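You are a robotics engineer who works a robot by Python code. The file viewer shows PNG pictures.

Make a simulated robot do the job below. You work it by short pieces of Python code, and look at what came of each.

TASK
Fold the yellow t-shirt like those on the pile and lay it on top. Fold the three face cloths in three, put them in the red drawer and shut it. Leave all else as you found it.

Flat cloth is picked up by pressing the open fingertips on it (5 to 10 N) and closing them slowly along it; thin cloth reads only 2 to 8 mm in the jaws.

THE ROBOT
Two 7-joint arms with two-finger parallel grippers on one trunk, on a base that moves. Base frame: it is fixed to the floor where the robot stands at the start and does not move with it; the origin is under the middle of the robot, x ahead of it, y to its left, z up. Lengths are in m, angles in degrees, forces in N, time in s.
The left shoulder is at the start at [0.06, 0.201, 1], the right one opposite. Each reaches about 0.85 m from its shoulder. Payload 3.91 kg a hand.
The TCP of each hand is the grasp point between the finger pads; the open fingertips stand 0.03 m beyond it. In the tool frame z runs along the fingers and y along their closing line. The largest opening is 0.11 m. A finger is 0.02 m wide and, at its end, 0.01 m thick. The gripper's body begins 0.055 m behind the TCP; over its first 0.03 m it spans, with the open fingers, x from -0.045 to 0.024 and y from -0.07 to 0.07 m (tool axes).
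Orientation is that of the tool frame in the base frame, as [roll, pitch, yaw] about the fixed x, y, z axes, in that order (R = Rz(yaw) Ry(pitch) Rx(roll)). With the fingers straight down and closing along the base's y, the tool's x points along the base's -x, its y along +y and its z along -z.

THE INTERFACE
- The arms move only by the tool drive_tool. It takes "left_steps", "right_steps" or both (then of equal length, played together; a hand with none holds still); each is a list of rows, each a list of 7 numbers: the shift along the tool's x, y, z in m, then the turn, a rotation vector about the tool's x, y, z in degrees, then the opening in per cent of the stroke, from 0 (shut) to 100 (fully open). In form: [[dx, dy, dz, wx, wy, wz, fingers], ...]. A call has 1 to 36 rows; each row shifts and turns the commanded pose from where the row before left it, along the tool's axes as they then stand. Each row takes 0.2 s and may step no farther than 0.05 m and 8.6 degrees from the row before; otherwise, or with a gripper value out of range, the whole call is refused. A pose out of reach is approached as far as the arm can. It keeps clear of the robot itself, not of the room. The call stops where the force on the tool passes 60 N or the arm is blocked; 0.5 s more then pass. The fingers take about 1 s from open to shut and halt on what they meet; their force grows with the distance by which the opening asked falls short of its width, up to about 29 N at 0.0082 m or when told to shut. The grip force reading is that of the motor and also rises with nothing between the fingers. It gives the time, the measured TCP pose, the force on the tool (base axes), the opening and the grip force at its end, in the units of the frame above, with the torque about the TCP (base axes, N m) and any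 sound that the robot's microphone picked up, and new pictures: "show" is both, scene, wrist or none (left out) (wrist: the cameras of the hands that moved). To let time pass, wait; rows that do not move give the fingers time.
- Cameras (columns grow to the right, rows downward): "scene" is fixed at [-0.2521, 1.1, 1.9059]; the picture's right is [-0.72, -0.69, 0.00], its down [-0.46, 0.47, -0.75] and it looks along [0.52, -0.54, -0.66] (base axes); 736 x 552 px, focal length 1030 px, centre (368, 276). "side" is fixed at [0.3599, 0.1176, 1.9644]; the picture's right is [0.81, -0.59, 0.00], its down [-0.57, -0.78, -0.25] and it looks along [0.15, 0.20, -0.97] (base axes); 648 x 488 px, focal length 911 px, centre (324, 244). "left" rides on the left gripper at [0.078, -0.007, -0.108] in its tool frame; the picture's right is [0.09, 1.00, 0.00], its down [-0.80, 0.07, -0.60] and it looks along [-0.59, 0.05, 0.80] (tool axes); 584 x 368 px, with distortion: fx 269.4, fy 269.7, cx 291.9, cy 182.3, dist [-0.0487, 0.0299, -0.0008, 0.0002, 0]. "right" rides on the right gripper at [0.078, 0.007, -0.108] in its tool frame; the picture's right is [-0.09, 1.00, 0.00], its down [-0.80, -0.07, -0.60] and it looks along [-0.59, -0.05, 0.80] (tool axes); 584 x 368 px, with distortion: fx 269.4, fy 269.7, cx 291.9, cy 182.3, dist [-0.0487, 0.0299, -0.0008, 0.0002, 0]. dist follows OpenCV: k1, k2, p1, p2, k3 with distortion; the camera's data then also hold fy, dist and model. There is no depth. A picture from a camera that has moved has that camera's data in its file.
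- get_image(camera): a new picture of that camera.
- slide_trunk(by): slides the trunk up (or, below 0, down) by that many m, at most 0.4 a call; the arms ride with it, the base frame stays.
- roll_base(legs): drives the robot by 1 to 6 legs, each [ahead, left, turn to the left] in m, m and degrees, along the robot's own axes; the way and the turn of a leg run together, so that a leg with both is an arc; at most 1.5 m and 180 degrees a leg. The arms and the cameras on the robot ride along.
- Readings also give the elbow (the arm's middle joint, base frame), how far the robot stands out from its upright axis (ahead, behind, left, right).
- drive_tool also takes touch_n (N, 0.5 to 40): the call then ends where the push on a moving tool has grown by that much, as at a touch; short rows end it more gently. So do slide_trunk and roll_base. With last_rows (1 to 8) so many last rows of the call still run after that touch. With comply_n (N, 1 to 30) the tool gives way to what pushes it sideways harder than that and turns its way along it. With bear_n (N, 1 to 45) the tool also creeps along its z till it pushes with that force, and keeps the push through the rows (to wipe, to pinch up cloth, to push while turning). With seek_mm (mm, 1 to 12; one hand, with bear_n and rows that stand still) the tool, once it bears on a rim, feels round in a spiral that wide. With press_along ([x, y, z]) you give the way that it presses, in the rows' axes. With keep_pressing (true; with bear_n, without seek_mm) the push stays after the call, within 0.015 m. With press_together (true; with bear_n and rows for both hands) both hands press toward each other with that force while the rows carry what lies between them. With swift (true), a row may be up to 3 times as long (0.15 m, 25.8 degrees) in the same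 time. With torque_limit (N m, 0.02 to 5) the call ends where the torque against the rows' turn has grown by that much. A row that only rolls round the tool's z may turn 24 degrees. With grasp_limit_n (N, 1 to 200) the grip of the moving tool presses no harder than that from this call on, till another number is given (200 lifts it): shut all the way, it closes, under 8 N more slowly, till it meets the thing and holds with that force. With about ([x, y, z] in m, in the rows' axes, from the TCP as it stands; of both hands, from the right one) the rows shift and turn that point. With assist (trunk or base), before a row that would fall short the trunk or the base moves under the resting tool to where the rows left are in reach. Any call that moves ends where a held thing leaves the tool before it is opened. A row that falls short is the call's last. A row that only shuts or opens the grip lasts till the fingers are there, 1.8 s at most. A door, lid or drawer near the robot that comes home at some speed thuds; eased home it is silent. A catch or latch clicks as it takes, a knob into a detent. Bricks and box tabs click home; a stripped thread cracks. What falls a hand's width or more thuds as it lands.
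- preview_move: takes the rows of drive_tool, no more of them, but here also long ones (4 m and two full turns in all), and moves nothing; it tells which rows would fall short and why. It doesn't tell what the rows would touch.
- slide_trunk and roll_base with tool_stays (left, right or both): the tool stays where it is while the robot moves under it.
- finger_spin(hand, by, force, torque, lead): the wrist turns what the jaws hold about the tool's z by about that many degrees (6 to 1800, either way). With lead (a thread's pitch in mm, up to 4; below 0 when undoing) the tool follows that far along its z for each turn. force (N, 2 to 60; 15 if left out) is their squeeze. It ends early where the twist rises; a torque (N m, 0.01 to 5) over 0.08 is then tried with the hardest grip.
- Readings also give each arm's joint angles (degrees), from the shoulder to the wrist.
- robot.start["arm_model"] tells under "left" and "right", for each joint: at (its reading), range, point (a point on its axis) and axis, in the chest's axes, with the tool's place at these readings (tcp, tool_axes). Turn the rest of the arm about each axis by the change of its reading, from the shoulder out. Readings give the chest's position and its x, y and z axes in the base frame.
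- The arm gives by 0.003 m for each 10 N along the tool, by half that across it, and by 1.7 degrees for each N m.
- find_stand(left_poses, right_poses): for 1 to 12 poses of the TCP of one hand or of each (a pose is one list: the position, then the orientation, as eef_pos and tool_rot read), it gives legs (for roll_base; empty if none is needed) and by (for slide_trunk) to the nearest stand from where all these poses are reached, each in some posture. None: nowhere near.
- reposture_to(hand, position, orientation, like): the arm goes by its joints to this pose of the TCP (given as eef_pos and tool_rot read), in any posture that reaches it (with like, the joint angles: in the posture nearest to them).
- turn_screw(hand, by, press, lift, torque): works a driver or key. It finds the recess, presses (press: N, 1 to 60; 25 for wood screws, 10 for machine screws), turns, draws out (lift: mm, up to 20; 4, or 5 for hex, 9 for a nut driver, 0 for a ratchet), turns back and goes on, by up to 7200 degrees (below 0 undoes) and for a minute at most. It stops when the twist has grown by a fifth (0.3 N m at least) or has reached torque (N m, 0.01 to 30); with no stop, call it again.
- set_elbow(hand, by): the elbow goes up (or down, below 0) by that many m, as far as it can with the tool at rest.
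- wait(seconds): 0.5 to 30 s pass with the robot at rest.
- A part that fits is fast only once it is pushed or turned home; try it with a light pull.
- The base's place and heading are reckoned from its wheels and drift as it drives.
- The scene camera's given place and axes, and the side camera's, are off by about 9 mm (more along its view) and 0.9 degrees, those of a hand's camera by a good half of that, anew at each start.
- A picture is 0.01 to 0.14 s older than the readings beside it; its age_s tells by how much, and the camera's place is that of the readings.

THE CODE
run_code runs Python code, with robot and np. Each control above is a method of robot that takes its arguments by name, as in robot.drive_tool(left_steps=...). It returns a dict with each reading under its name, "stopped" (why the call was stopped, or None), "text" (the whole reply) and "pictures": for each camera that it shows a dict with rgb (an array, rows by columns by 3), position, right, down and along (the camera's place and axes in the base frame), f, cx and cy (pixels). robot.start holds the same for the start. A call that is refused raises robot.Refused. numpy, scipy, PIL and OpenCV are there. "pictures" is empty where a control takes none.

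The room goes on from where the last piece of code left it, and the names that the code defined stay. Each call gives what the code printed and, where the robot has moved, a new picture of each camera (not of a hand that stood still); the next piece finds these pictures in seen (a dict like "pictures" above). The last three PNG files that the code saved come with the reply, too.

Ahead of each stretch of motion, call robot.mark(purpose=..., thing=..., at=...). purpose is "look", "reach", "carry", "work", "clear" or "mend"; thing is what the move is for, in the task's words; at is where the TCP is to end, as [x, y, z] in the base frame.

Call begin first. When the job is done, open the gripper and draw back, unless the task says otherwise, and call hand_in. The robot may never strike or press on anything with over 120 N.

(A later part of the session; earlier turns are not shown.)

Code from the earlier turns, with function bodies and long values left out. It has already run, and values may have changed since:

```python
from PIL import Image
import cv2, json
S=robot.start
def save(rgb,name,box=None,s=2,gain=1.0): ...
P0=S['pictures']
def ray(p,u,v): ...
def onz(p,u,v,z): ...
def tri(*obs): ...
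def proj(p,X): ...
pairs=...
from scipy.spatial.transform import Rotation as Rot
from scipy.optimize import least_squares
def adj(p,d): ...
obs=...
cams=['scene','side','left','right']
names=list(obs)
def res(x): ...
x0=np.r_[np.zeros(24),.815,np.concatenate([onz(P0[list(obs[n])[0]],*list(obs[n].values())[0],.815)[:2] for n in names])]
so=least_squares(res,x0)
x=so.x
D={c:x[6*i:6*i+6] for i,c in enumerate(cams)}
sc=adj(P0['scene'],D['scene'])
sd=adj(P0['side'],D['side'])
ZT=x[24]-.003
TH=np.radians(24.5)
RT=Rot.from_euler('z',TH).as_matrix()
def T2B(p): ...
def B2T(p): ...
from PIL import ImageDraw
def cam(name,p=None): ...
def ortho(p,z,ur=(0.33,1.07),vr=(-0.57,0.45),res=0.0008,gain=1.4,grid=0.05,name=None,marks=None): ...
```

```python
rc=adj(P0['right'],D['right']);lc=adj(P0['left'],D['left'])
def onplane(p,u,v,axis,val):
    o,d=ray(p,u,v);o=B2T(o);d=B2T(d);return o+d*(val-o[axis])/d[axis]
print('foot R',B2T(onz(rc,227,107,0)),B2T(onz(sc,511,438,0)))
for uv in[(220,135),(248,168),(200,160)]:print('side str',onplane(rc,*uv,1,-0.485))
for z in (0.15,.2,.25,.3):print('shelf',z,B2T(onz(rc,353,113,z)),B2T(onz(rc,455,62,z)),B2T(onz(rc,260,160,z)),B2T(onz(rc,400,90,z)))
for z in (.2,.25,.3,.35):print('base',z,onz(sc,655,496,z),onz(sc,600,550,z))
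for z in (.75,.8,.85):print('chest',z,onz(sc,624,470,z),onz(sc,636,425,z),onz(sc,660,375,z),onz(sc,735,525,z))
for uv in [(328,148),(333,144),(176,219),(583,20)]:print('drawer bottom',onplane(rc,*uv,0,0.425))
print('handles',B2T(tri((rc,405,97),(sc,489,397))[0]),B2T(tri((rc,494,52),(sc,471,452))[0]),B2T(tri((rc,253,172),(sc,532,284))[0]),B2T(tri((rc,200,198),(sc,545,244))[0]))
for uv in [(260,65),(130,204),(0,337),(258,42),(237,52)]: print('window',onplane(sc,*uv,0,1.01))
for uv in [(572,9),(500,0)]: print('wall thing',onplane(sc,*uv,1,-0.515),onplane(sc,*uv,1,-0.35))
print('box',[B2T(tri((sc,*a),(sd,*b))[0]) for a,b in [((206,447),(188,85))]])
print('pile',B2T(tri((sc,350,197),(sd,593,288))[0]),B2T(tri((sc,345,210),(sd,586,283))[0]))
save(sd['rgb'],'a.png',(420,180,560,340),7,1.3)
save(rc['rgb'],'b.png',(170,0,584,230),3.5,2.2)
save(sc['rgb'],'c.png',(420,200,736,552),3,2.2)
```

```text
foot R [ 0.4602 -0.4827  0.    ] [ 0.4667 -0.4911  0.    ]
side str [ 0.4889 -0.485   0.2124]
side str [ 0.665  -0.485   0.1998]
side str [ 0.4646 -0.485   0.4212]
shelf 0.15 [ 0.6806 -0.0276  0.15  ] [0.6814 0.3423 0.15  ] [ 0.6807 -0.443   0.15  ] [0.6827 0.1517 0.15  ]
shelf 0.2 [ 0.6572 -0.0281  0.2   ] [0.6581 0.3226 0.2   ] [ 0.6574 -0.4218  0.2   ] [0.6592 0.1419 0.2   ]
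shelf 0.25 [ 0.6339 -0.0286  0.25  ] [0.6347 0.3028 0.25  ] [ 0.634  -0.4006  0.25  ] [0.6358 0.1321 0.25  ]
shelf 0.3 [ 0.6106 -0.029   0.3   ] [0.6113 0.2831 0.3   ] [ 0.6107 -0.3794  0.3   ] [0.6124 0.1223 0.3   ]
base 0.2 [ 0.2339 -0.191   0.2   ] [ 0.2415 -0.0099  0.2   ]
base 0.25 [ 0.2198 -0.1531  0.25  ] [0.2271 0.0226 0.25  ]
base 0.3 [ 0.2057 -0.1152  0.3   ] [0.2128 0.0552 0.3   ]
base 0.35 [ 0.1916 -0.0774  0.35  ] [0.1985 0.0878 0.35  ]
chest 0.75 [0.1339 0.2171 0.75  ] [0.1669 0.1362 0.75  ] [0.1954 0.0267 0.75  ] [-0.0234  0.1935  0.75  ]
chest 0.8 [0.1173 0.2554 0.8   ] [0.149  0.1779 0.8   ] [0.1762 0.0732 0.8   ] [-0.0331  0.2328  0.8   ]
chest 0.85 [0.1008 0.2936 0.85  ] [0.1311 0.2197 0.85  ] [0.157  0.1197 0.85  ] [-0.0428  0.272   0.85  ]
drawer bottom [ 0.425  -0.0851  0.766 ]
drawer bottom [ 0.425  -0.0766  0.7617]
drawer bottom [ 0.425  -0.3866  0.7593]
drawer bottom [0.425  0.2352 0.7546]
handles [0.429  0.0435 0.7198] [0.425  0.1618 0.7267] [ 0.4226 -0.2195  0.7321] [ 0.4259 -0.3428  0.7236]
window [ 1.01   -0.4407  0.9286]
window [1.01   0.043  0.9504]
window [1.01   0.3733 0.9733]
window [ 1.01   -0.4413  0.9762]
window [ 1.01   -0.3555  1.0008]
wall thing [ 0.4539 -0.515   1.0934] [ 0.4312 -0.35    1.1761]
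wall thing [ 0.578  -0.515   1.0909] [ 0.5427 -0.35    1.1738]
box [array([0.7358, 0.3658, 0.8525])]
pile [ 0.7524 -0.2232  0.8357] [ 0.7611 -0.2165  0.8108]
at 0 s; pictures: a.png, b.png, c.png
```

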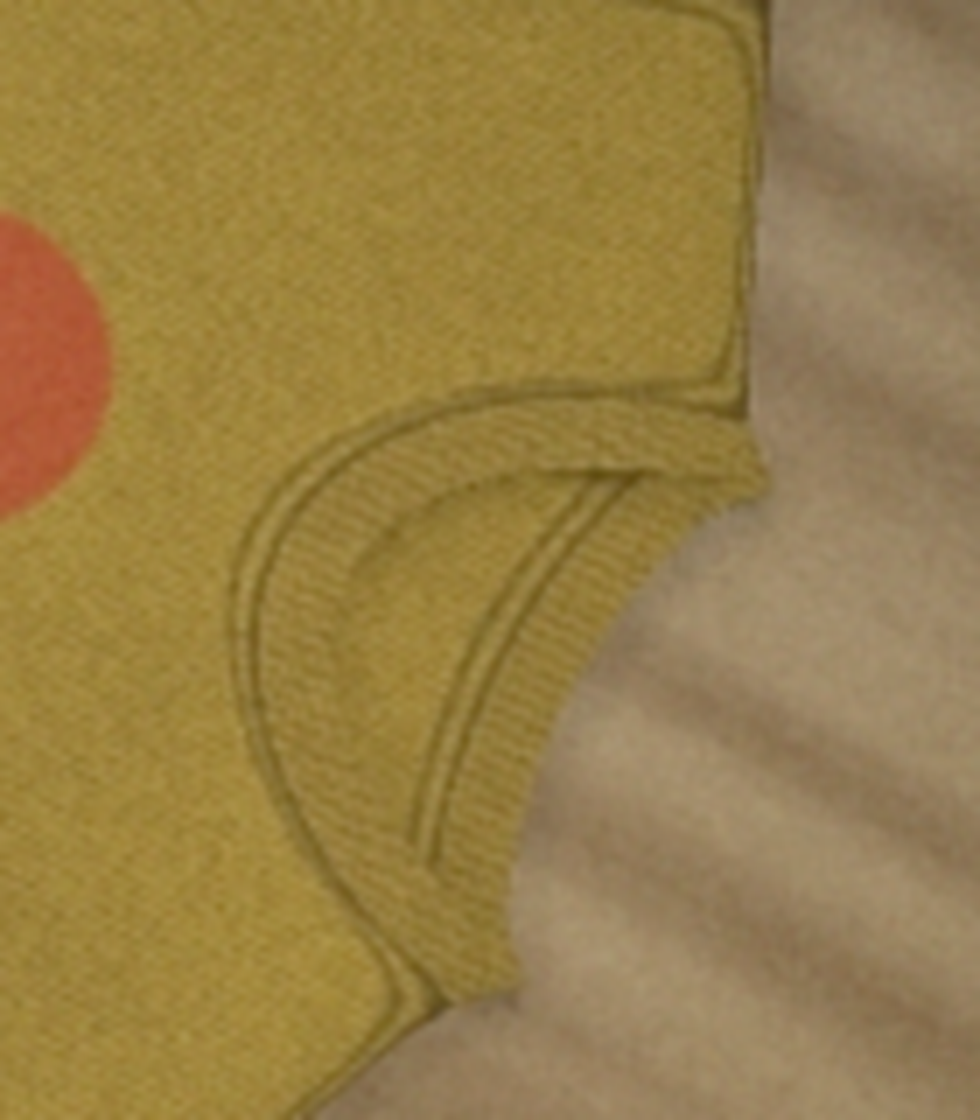

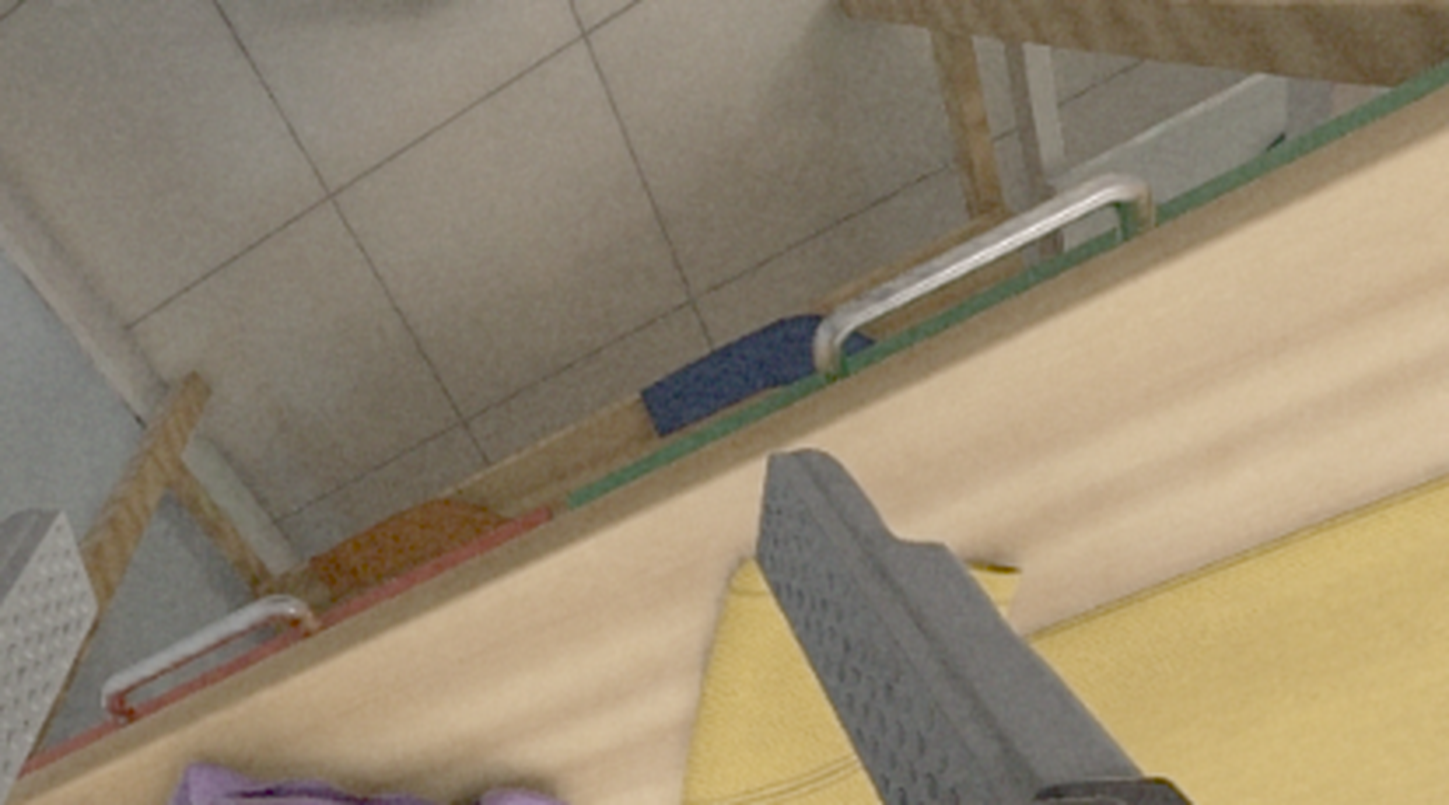

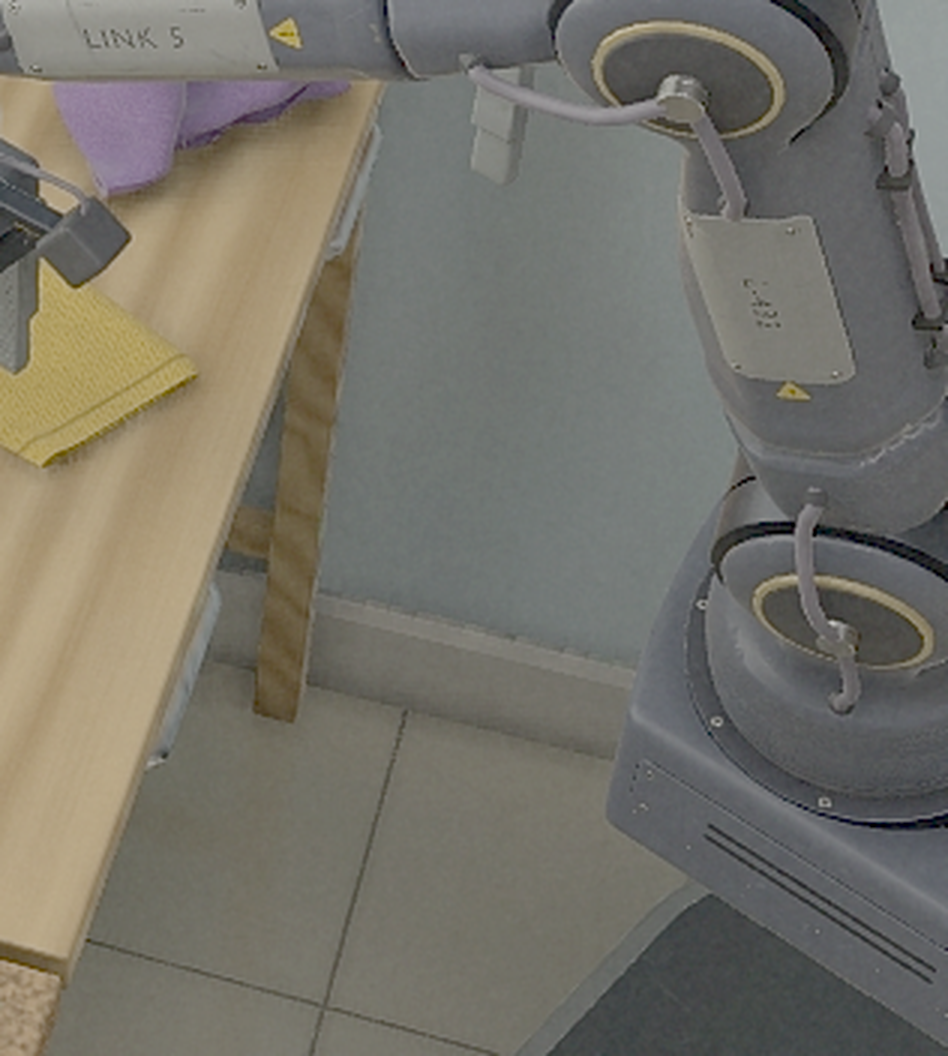

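```python
from scipy.spatial.transform import Slerp
from scipy.interpolate import PchipInterpolator
ST=dict(S)
OFF=np.zeros(3) # told = Rz(OFF[2]) true + OFF[:2]  (table frame)
def upd(r):
    for k,v in r.items():
        if k not in('pictures',): ST[k]=v
    return r
def W2R(p):
    return Rot.from_euler('z',OFF[2]).apply(np.array(p,float))+[OFF[0],OFF[1],0]
def R2W(p):
    return Rot.from_euler('z',-OFF[2]).apply(np.array(p,float)-[OFF[0],OFF[1],0])
def pose(h):
    p=R2W(B2T(ST[h+'_eef_pos']));R=Rot.from_euler('z',-OFF[2]-TH)*Rot.from_euler('xyz',ST[h+'_tool_rot'],degrees=True)
    return p,R
def ori(camdir,tilt=0,tdir=0):
    # fingers down, tool x (camera side) toward camdir (deg, table frame); then fingers tilted by tilt toward tdir
    R=Rot.from_euler('xyz',[180,0,camdir],degrees=True)
    a=np.radians(tdir);ax=np.array([np.sin(a),-np.cos(a),0])
    return Rot.from_rotvec(ax*np.radians(tilt))*R
def tip(p,R): return np.array(p,float)-0.03*R.apply([0,0,1])  # TCP for fingertips at p
def show(r=None):
    if r is not None: print('stopped:',r.get('stopped'),'| t',r.get('t'))
    for h in('left','right'):
        p,R=pose(h)
        print(h,'tcp',p,'tip',p+.03*R.apply([0,0,1]),'x',R.apply([1,0,0]).round(2),'z',R.apply([0,0,1]).round(2),'gap',ST[h+'_finger_gap'],'F',B2T(ST[h+'_ft_force']).round(1),'q',ST[h+'_joint angles'],'elb',R2W(B2T(ST[h+'_elbow'])).round(2))
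    b=ST['robot x, y, heading'];print('base',R2W(B2T([b[0],b[1],0]))[:2],round(b[2]-np.degrees(TH+OFF[2]),1),'chest z',ST['chest position'][2],'out',ST['stands out'])
G={'left':100.,'right':100.}
def plan(wp,v=0.04,w=7.5,n=None,ease=True):
    # wp: {hand:[(pos,R,grip),...]} equal lengths; smooth path through the points
    H=list(wp);K=len(wp[H[0]]);full={}
    for h in H:
        p,R=pose(h);L=[(p,R,G[h])]
        for a in wp[h]:
            L.append((np.array(a[0],float) if a[0] is not None else L[-1][0],a[1] if a[1] is not None else L[-1][1],a[2] if len(a)>2 and a[2] is not None else L[-1][2]))
        full[h]=L
    seg=[max(max(np.linalg.norm(full[h][i+1][0]-full[h][i][0])/v,np.degrees((full[h][i][1].inv()*full[h][i+1][1]).magnitude())/w,abs(full[h][i+1][2]-full[h][i][2])/25,0.3) for h in H) for i in range(K)]
    t=np.r_[0,np.cumsum(seg)]
    N=n or int(np.ceil(t[-1]+(1.5 if ease else 0)))
    while True:
        wts=np.ones(N)
        if ease and N>=4: wts[0]=wts[-1]=.45;wts[1]=wts[-2]=.85
        s=np.r_[0,np.cumsum(wts)]/wts.sum()*t[-1];s[-1]=t[-1]
        rows={};ok=True;tr={}
        for h in H:
            L=full[h];PP=np.array([a[0] for a in L])
            P=PchipInterpolator(t,PP)(s) if K>1 else PP[0]+np.outer(s/t[-1],PP[1]-PP[0])
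            RR=Slerp(t,Rot.concatenate([a[1] for a in L]))(s);g=np.interp(s,t,[a[2] for a in L])
            rr=[]
            for i in range(N):
                d=RR[i].inv().apply(P[i+1]-P[i]);wv=np.degrees((RR[i].inv()*RR[i+1]).as_rotvec())
                if np.linalg.norm(d)>.049 or np.linalg.norm(wv)>8.5: ok=False
                rr.append([*map(float,d),*map(float,wv),float(np.clip(g[i+1],0,100))])
            rows[h+'_steps']=rr;tr[h]=(P,RR)
        if ok: return rows
        N+=1
def go(wp,v=0.04,w=7.5,n=None,ease=True,quiet=False,**kw):
    rows=plan(wp,v,w,n,ease);N=len(list(rows.values())[0]);r=None
    for i in range(0,N,36):
        r=upd(robot.drive_tool(**{k:a[i:i+36] for k,a in rows.items()},**kw))
        for k,a in rows.items(): G[k[:-6]]=a[i:i+36][-1][6]
        if r['stopped']: break
    if not quiet: show(r)
    return r
def pre(wp,**kw):
    rows=plan(wp,**kw);print(len(list(rows.values())[0]),'rows');r=robot.preview_move(**{k:a[:36] for k,a in rows.items()});print(r['text']);return r
def mark(purpose,thing,at): robot.mark(purpose=purpose,thing=thing,at=[round(float(a),3) for a in T2B(W2R(at))])
def drive(u,v,hd,**kw):
    b=ST['robot x, y, heading'];tg=T2B(W2R([u,v,0]));th=np.radians(hd)+TH+OFF[2]-np.radians(b[2])
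    d=Rot.from_euler('z',-np.radians(b[2])-th/2).apply([tg[0]-b[0],tg[1]-b[1],0])/np.sinc(th/2/np.pi)
    r=upd(robot.roll_base(legs=[[float(d[0]),float(d[1]),float(np.degrees(th))]],**kw));show(r);return r
mark('reach','yellow t-shirt',[0.627,0.30,0.84])
r=upd(robot.slide_trunk(by=0.09))
r=drive(0.17,0.02,0)
print(r['text'])
```

```text
stopped: None | t 3.7
left tcp [0.5583 0.4432 1.0811] tip [0.5582 0.4431 1.0511] x [-1.   -0.01  0.  ] z [-0. -0. -1.] gap 0.11 F [ 0.1 -0.  -0.1] q [20.0, 9.0, -2.0, 94.8, -19.5, 69.6, -16.3] elb [0.28 0.36 1.4 ]
right tcp [0.474  0.0832 1.0923] tip [0.4739 0.0832 1.0623] x [-1.   -0.01  0.  ] z [-0. -0. -1.] gap 0.11 F [-0.  -0.1 -0.2] q [-48.9, 26.7, 4.2, 101.8, -14.8, 68.7, 60.4] elb [ 0.33 -0.17  1.41]
base [0.1695 0.0277] 0.3 chest z 1.0888 out [0.44, 0.29, 0.49, 0.3]
t: 3.7
left_eef_pos: [0.3243, 0.6348, 1.0811]
left_tool_rot: [-179.9, -0.2, -155.1]
left_ft_force: [0.1, 0.0, -0.1]
left_wrist_torque: [0.01, 0.0, 0.0]
left_finger_gap: 0.11
left_gripper_force: 0.1
left_joint angles: [20.0, 9.0, -2.0, 94.8, -19.5, 69.6, -16.3]
left_elbow: [0.103, 0.441, 1.396]
right_eef_pos: [0.3968, 0.2723, 1.0923]
right_tool_rot: [-179.9, -0.2, -155.0]
right_ft_force: [0.0, -0.1, -0.2]
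right_wrist_torque: [0.01, 0.0, -0.01]
right_finger_gap: 0.11
right_gripper_force: 0.1
right_joint angles: [-48.9, 26.7, 4.2, 101.8, -14.8, 68.7, 60.4]
right_elbow: [0.373, -0.019, 1.412]
trunk travel left (down, up): [-0.533, 0.057]
robot x, y, heading: [0.1427, 0.0955, 24.8]
stands out: [0.44, 0.29, 0.49, 0.3]
chest position: [0.1457, 0.0946, 1.0888]
chest axes: [[0.9062, 0.4229, -0.0016], [-0.4229, 0.9062, -0.0012], [0.001, 0.0018, 1.0]]
at 4 s; pictures: scene, right, left, side
```

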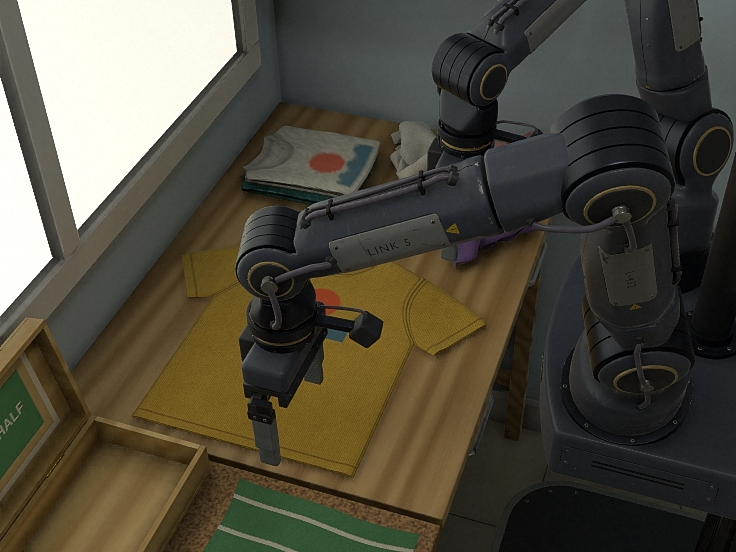

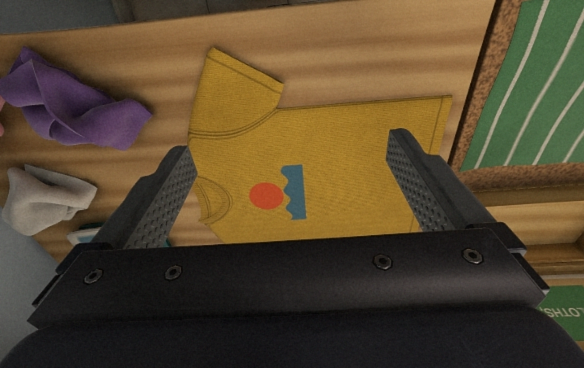

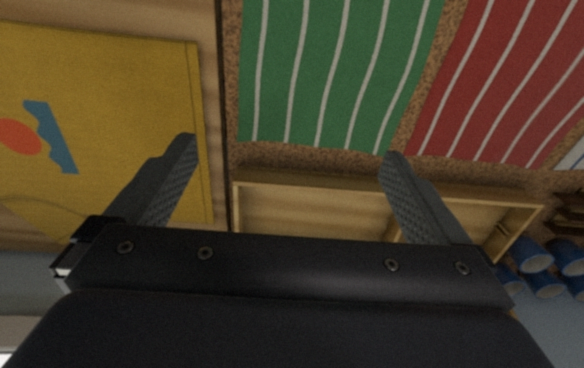

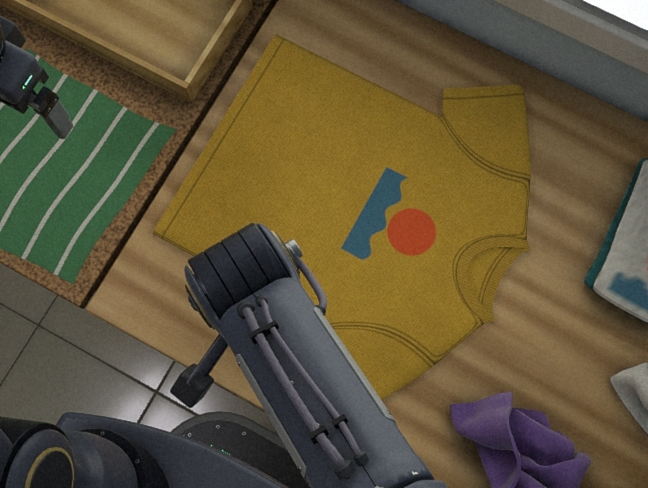

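```python
def axes(p): return np.stack([p['right'],p['down'],p['along']],1).astype(float)
HC={}
for h in('left','right'):
    A=axes(P0[h]);HC[h]=np.r_[A.T@D[h][:3],A.T@D[h][3:]]
def cam(name,p=None):
    p=p if p is not None else robot.get_image(camera=name)
    if 'pictures' in p: p=p['pictures'][name]
    if name in('scene','side'): return adj(p,D[name])
    A=axes(p);q=adj(p,np.r_[A@HC[name][:3],A@HC[name][3:]])
    q['position']=T2B(R2W(B2T(q['position'])))
    for k in('right','down','along'): q[k]=Rot.from_euler('z',-OFF[2]).apply(q[k])
    return q
C={n:cam(n,seen[n]) for n in seen}
ortho(C['right'],.806,name='a.png');ortho(C['left'],.806,vr=(-.2,.8),name='b.png')
for n,uv in {'nst':(213,46),'nsb':(284.5,84),'hemnear':(452,95),'sun':(266,196),'wave2':(302,165),'wave':(305.5,219)}.items():
    j=names.index(n);print(n,B2T(onz(C['right'],*uv,.806)),B2T([*x[25+2*j:27+2*j],0]))
save(C['right']['rgb'],'c.png',(0,20,250,260),5,1.4)
```

```text
nst [ 0.4521 -0.0199  0.806 ] [ 0.4567 -0.0227  0.    ]
nsb [0.5098 0.0703 0.806 ] [0.5124 0.0674 0.    ]
hemnear [0.544  0.3159 0.806 ] [0.5489 0.313  0.    ]
sun [0.7126 0.0159 0.806 ] [0.7152 0.0141 0.    ]
wave2 [0.6491 0.0874 0.806 ] [0.6511 0.0837 0.    ]
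wave [0.778 0.087 0.806] [0.7792 0.0856 0.    ]
at 4 s; pictures: a.png, b.png, c.png
```

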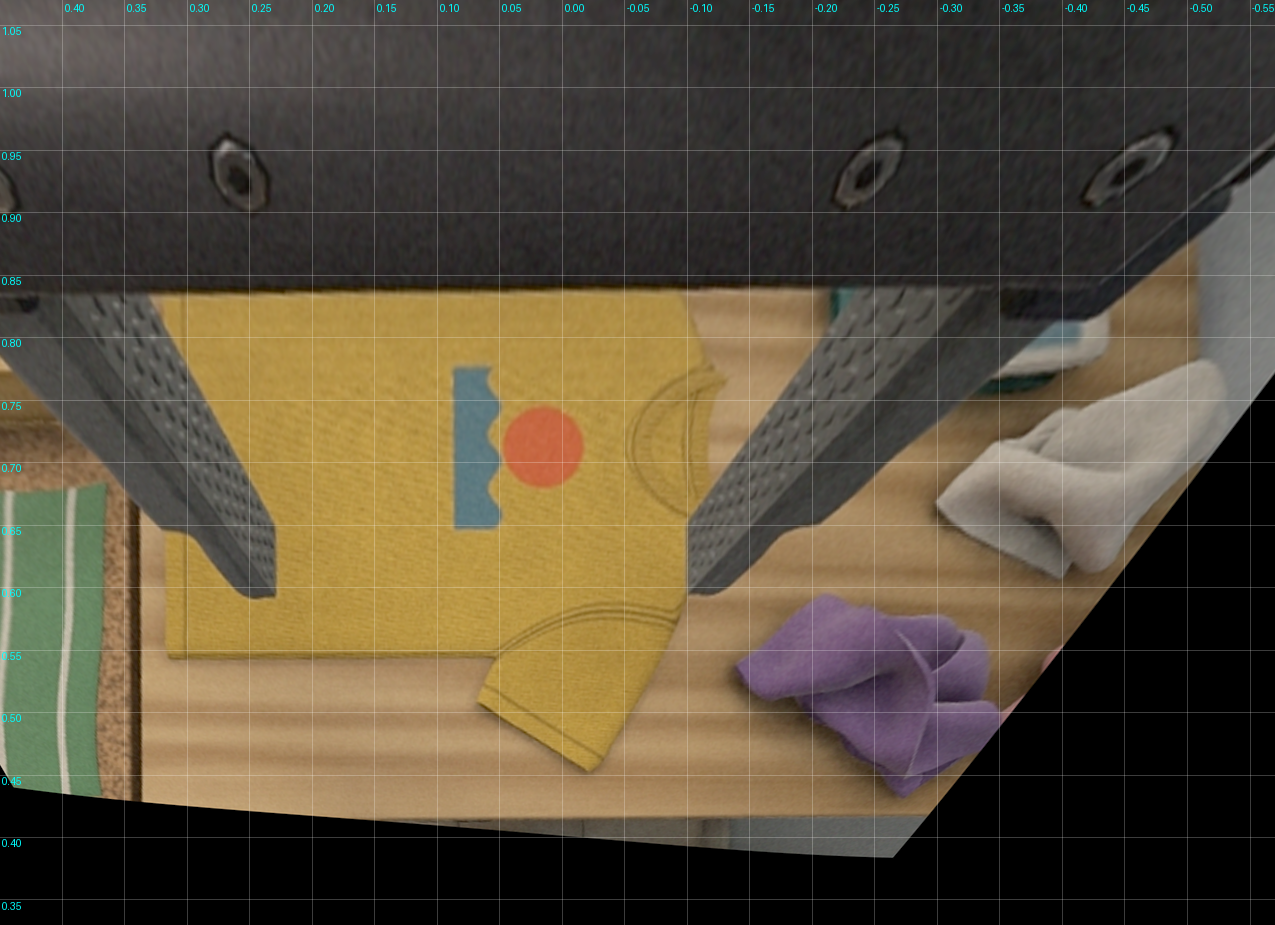

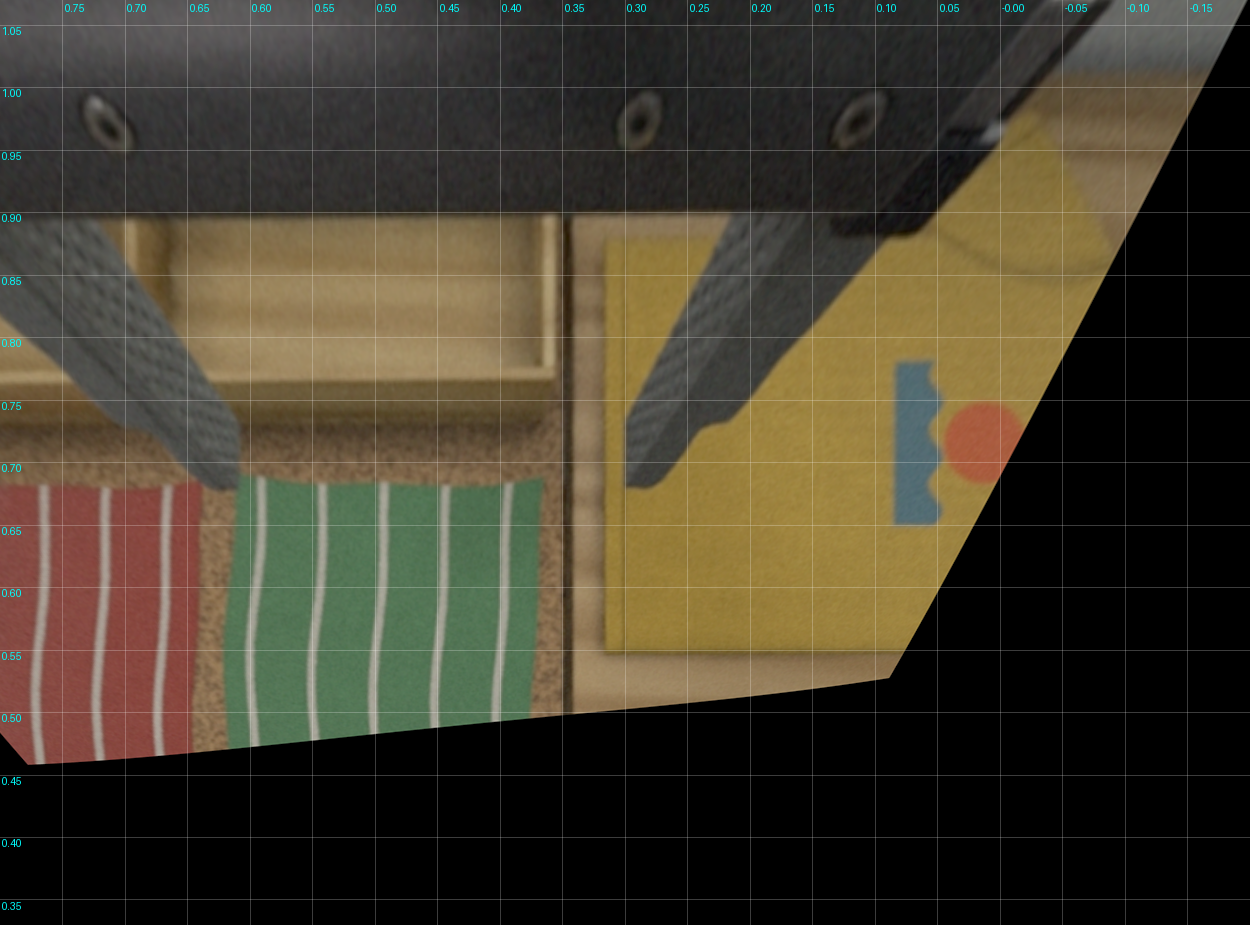

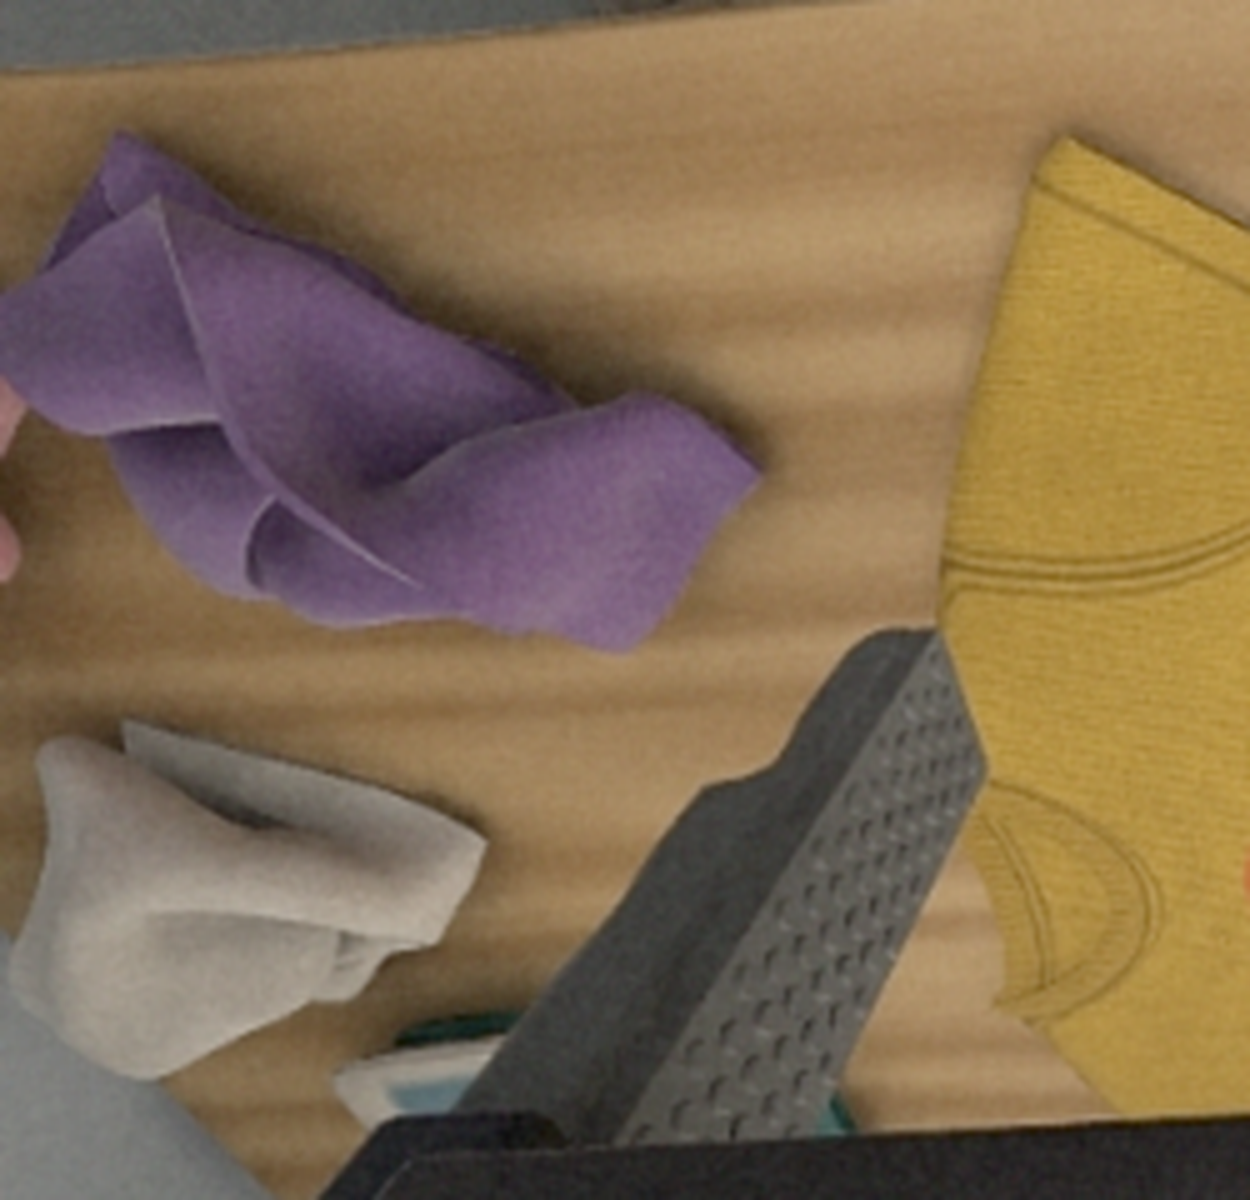

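```python
OFF[:]=[-0.0015,0.0015,0]
RL=ori(90);RR_=ori(-90)
wp={'left':[([0.622,0.31,0.90],RL,42),([0.627,0.298,0.848],RL,42)],'right':[([0.618,-0.08,0.90],RR_,42),([0.627,-0.090,0.848],RR_,42)]}
pre(wp)
mark('reach','yellow t-shirt',[0.627,0.298,0.836])
r=go(wp)
```

```text
15 rows
every row is in reach
stopped: None | t 7.8
left tcp [0.6269 0.2968 0.8499] tip [0.627  0.2968 0.8199] x [ 0.  1. -0.] z [ 0. -0. -1.] gap 0.0463 F [ 0.4  0.  -0.1] q [15.5, 42.3, 6.2, 103.7, -41.6, 37.3, -67.5] elb [0.45 0.37 1.3 ]
right tcp [ 0.6266 -0.0914  0.8489] tip [ 0.6267 -0.0913  0.8189] x [-0.01 -1.   -0.  ] z [ 0.  0. -1.] gap 0.0463 F [ 0.1  0.4 -0.2] q [-5.5, 49.7, 5.2, 103.9, -41.7, 37.1, -44.2] elb [ 0.49 -0.23  1.3 ]
base [0.171  0.0262] 0.3 chest z 1.0889 out [0.51, 0.29, 0.42, 0.32]
at 8 s; pictures: scene, right, left, side
```

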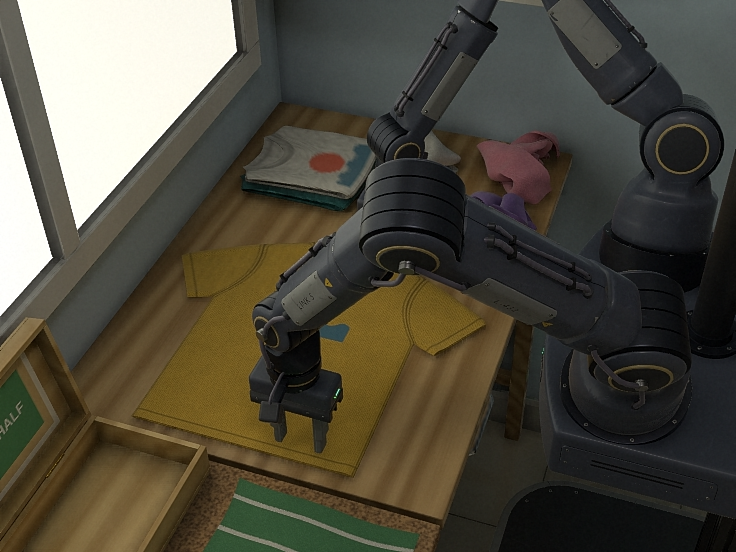

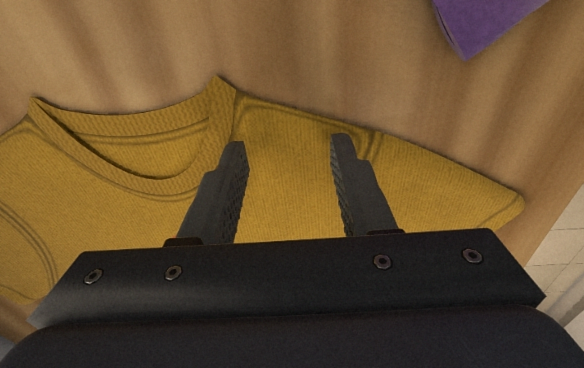

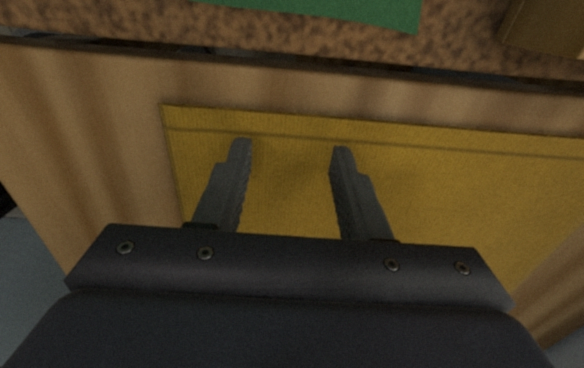

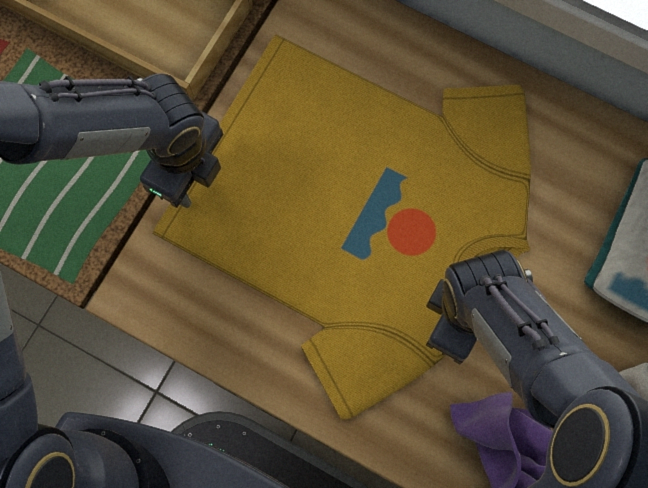

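```python
def press(H,n=5,f=8):
    r=upd(robot.drive_tool(**{h+'_steps':[[0,0,0,0,0,0,G[h]]]*n for h in H},bear_n=f));show(r);return r
def shut(H,f=8,n=8,extra=2):
    r=upd(robot.drive_tool(**{h+'_steps':[[0,0,0,0,0,0,float(g)] for g in list(np.linspace(G[h],0,n+1)[1:])+[0]*extra] for h in H},bear_n=f))
    for h in H:G[h]=0.
    show(r);return r
B=['left','right']
r=press(B,6)
print(r['text'][:300])
```

```text
stopped: None | t 9.5
left tcp [0.6267 0.2967 0.8335] tip [0.6268 0.2967 0.8035] x [ 0.  1. -0.] z [ 0. -0. -1.] gap 0.0463 F [0.1 0.  1.2] q [15.4, 44.6, 5.0, 103.4, -42.8, 35.2, -66.5] elb [0.46 0.37 1.29]
right tcp [ 0.6264 -0.091   0.8329] tip [ 0.6265 -0.0909  0.8029] x [-0.01 -1.   -0.  ] z [ 0.  0. -1.] gap 0.0463 F [ 0.1 -0.2  0.9] q [-5.7, 52.0, 4.1, 103.6, -42.7, 35.0, -43.3] elb [ 0.5  -0.22  1.29]
base [0.171  0.0262] 0.3 chest z 1.0889 out [0.51, 0.29, 0.41, 0.31]
t: 9.5
left_eef_pos: [0.4452, 0.5306, 0.8335]
left_tool_rot: [179.8, 0.0, 114.4]
left_ft_force: [0.1, 0.1, 1.2]
left_mean force: [0.21, -0.07, -0.04]
left_wrist_torque: [0.0, 0.01, 0.0]
left_finger_gap: 0.0463
left_gripper_force: 0.1
left_joint angles: [15.4, 44.6, 5.0, 103.4, -42.8, 35.2, -66.5]
le
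at 10 s; pictures: scene, right, left, side
```

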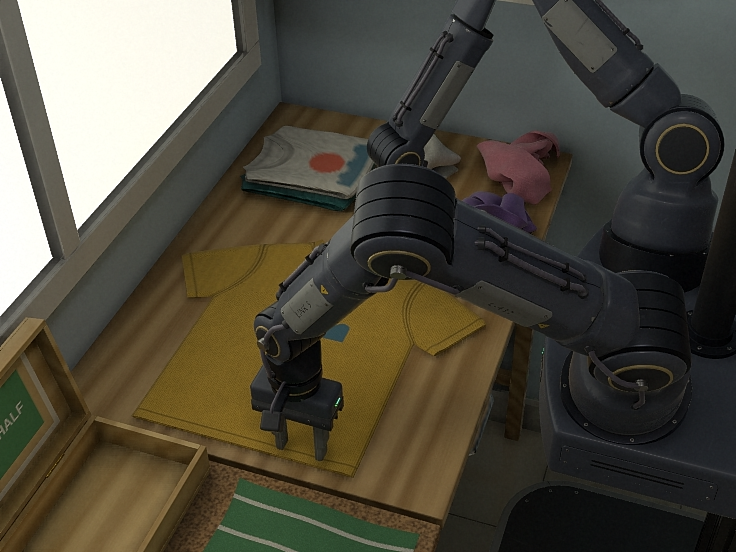

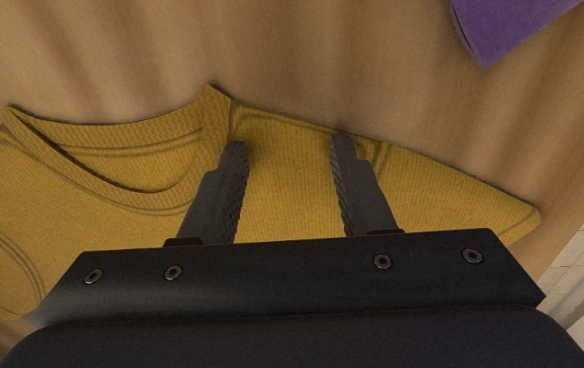

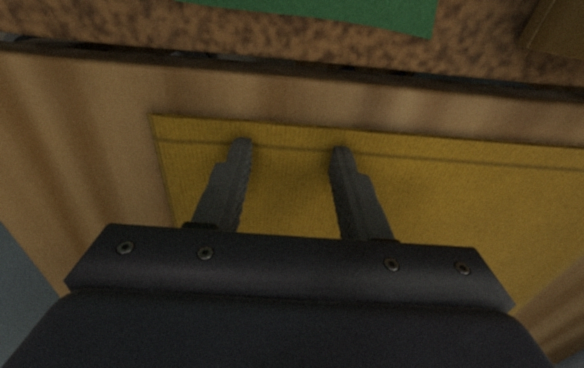

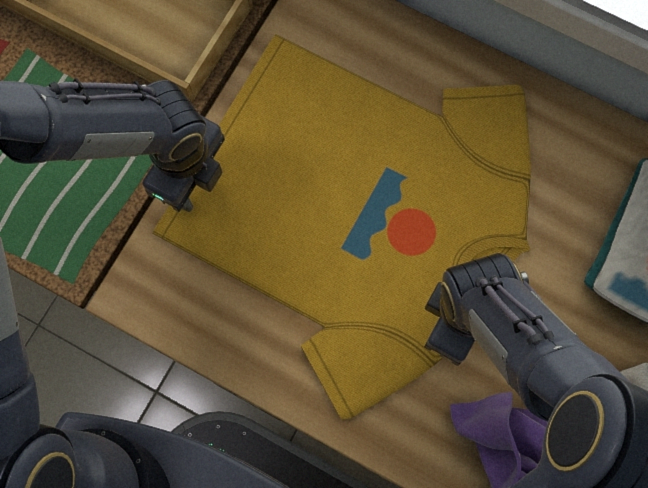

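```python
def pinch(H,f=8,n0=5,n=8,extra=2):
    r=upd(robot.drive_tool(**{h+'_steps':[[0,0,0,0,0,0,float(g)] for g in [G[h]]*n0+list(np.linspace(G[h],0,n+1)[1:])+[0]*extra] for h in H},bear_n=f))
    for h in H:G[h]=0.
    show(r);return r
r=pinch(B,8,5)
print(ST['left_gripper_force'],ST['right_gripper_force'])
```

```text
stopped: None | t 20.3
left tcp [0.627  0.2963 0.8326] tip [0.6271 0.2963 0.8026] x [0. 1. 0.] z [ 0. -0. -1.] gap 0.006 F [-1.   0.3  7.6] q [15.3, 44.9, 5.0, 103.1, -42.7, 35.4, -66.6] elb [0.46 0.37 1.29]
right tcp [ 0.6273 -0.0902  0.8322] tip [ 0.6275 -0.0901  0.8022] x [-0. -1. -0.] z [ 0.01  0.   -1.  ] gap 0.0041 F [0.3 0.1 8.4] q [-5.9, 52.3, 3.8, 103.4, -43.0, 34.8, -43.0] elb [ 0.5  -0.22  1.29]
base [0.171  0.0262] 0.3 chest z 1.0889 out [0.51, 0.29, 0.41, 0.31]
3.9 29.2
at 20 s; pictures: scene, right, left, side
```

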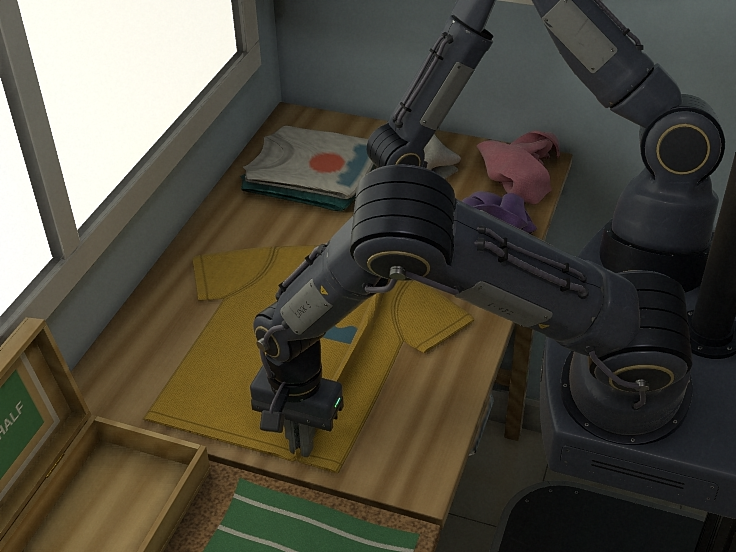

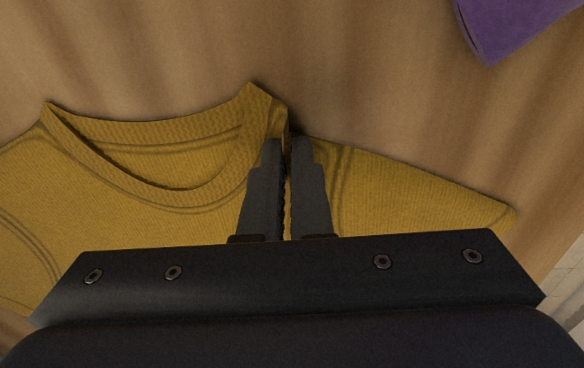

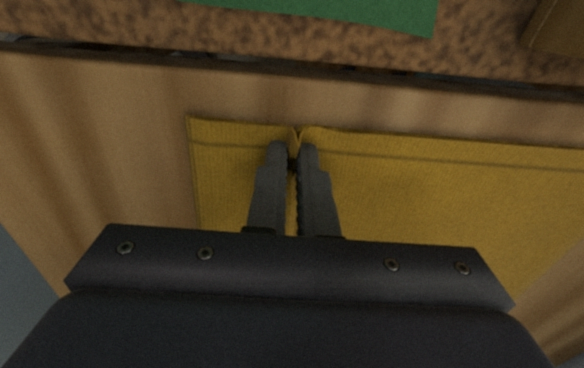

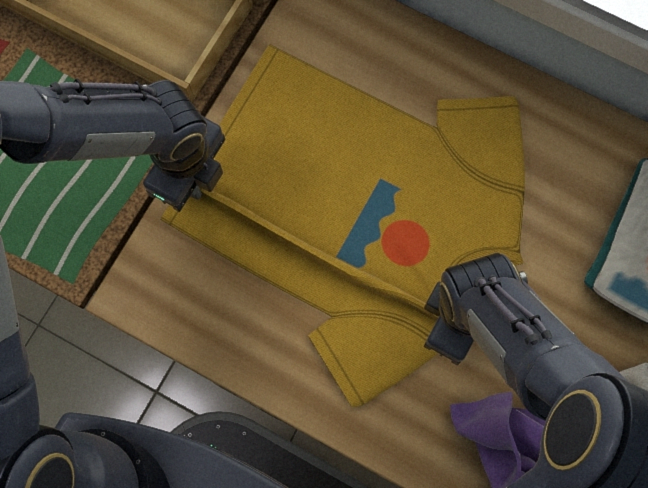

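```python
mark('work','yellow t-shirt',[0.80,0.297,0.84])
r=upd(robot.wait(seconds=0.5));print(ST['left_gripper_force'],ST['left_finger_gap'],ST['right_gripper_force'],ST['right_finger_gap'])
if ST['left_gripper_force']>15:
    r=go({'left':[([0.615,0.297,0.96],RL,0)],'right':[([0.615,-0.091,0.96],RR_,0)]},v=0.025)
    print(ST['left_gripper_force'],ST['right_gripper_force'])
```

```text
3.8 0.006 29.2 0.0041
at 21 s; pictures: scene, side
```

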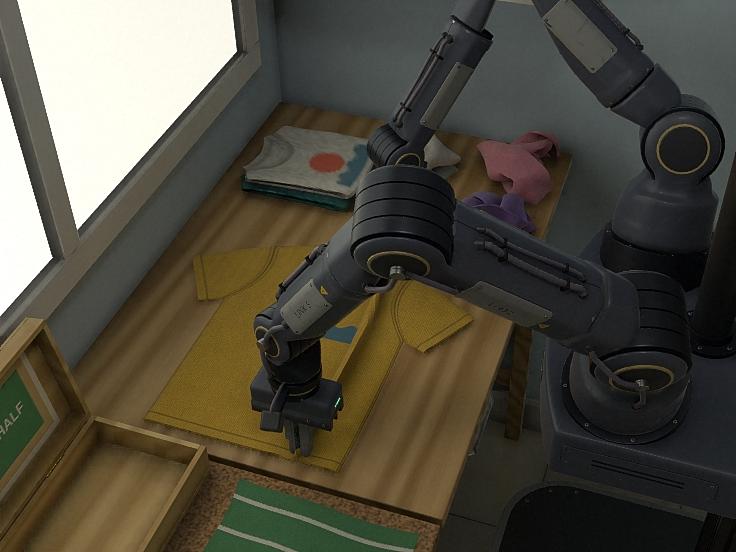

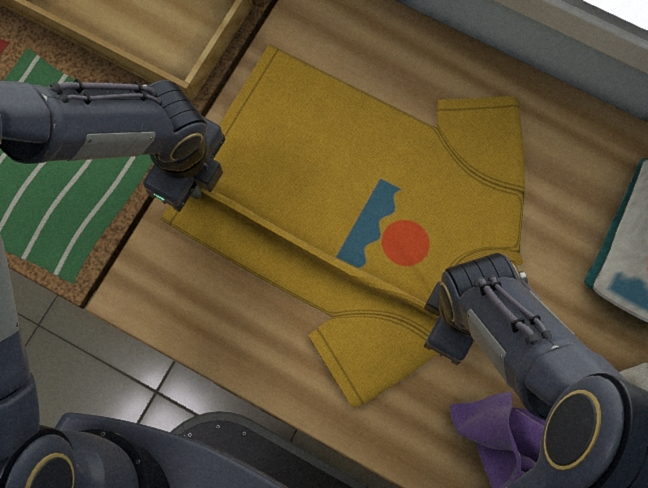

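```python
r=upd(robot.drive_tool(left_steps=[[0,0,0,0,0,0,0]]*2));print(r['text'])
```

```text
t: 21.3
left_eef_pos: [0.4457, 0.5304, 0.8326]
left_tool_rot: [179.9, 0.0, 114.3]
left_ft_force: [-0.9, -0.1, 7.8]
left_mean force: [-0.86, -0.2, 7.66]
left_wrist_torque: [-0.01, 0.07, 0.0]
left_finger_gap: 0.006
left_gripper_force: 4.0
left_joint angles: [15.3, 44.9, 5.0, 103.1, -42.7, 35.4, -66.6]
left_elbow: [0.263, 0.526, 1.292]
right_eef_pos: [0.6062, 0.1788, 0.8322]
right_tool_rot: [-179.5, 0.1, -65.7]
right_ft_force: [0.5, 0.3, 8.5]
right_mean force: [0.44, 0.23, 8.45]
right_wrist_torque: [0.01, -0.08, -0.03]
right_finger_gap: 0.0041
right_gripper_force: 29.2
right_joint angles: [-5.9, 52.3, 3.8, 103.4, -43.0, 34.8, -43.1]
right_elbow: [0.544, 0.007, 1.293]
left joints allow a turn about the tool's z of: [120.0, -320.0]
trunk travel left (down, up): [-0.533, 0.057]
robot x, y, heading: [0.1427, 0.0955, 24.8]
stands out: [0.51, 0.29, 0.41, 0.31]
chest position: [0.1461, 0.0937, 1.0889]
chest axes: [[0.9062, 0.4228, -0.0015], [-0.4228, 0.9062, -0.0003], [0.0012, 0.0009, 1.0]]
at 21 s; pictures: scene, side
```

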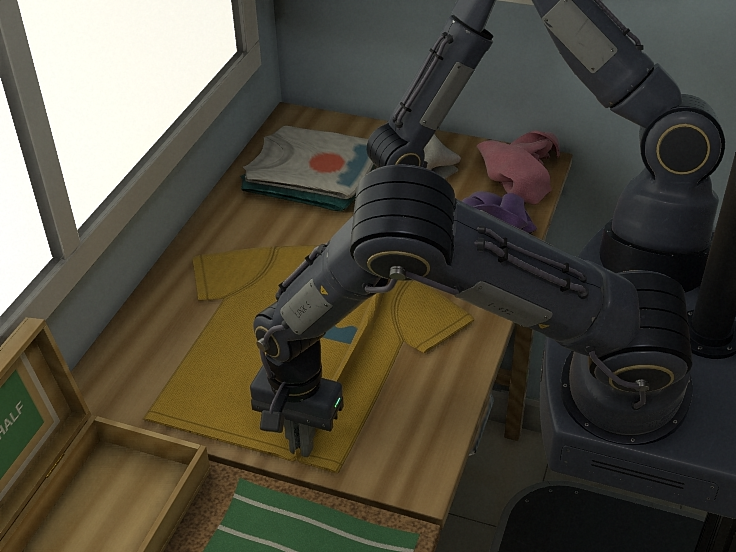

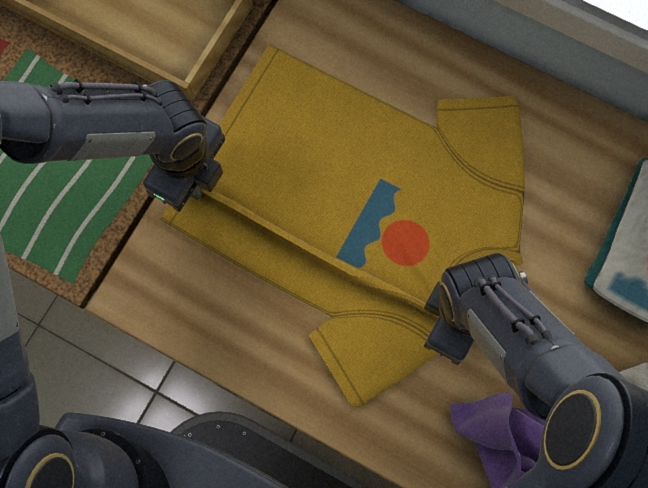

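```python
r=go({'left':[([0.62,0.297,0.93],RL,0)],'right':[([0.62,-0.091,0.93],RR_,0)]},v=0.02)
print(ST['left_gripper_force'],ST['right_gripper_force'])
```

```text
stopped: None | t 23.7
left tcp [0.6197 0.2974 0.9268] tip [0.6197 0.2974 0.8968] x [-0.01  1.   -0.  ] z [ 0. -0. -1.] gap 0.0036 F [ 0.2 -1.  -0.3] q [15.4, 31.5, 10.5, 104.9, -35.5, 47.3, -71.5] elb [0.4  0.37 1.34]
right tcp [ 0.6194 -0.0915  0.9264] tip [ 0.6193 -0.0916  0.8964] x [ 0.01 -1.    0.  ] z [-0. -0. -1.] gap 0.0039 F [ 0.   0.5 -0.3] q [-6.0, 39.1, 10.0, 105.0, -36.0, 47.7, -48.5] elb [ 0.45 -0.25  1.34]
base [0.171  0.0262] 0.3 chest z 1.0889 out [0.51, 0.29, 0.42, 0.34]
28.9 28.9
at 24 s; pictures: scene, right, left, side
```

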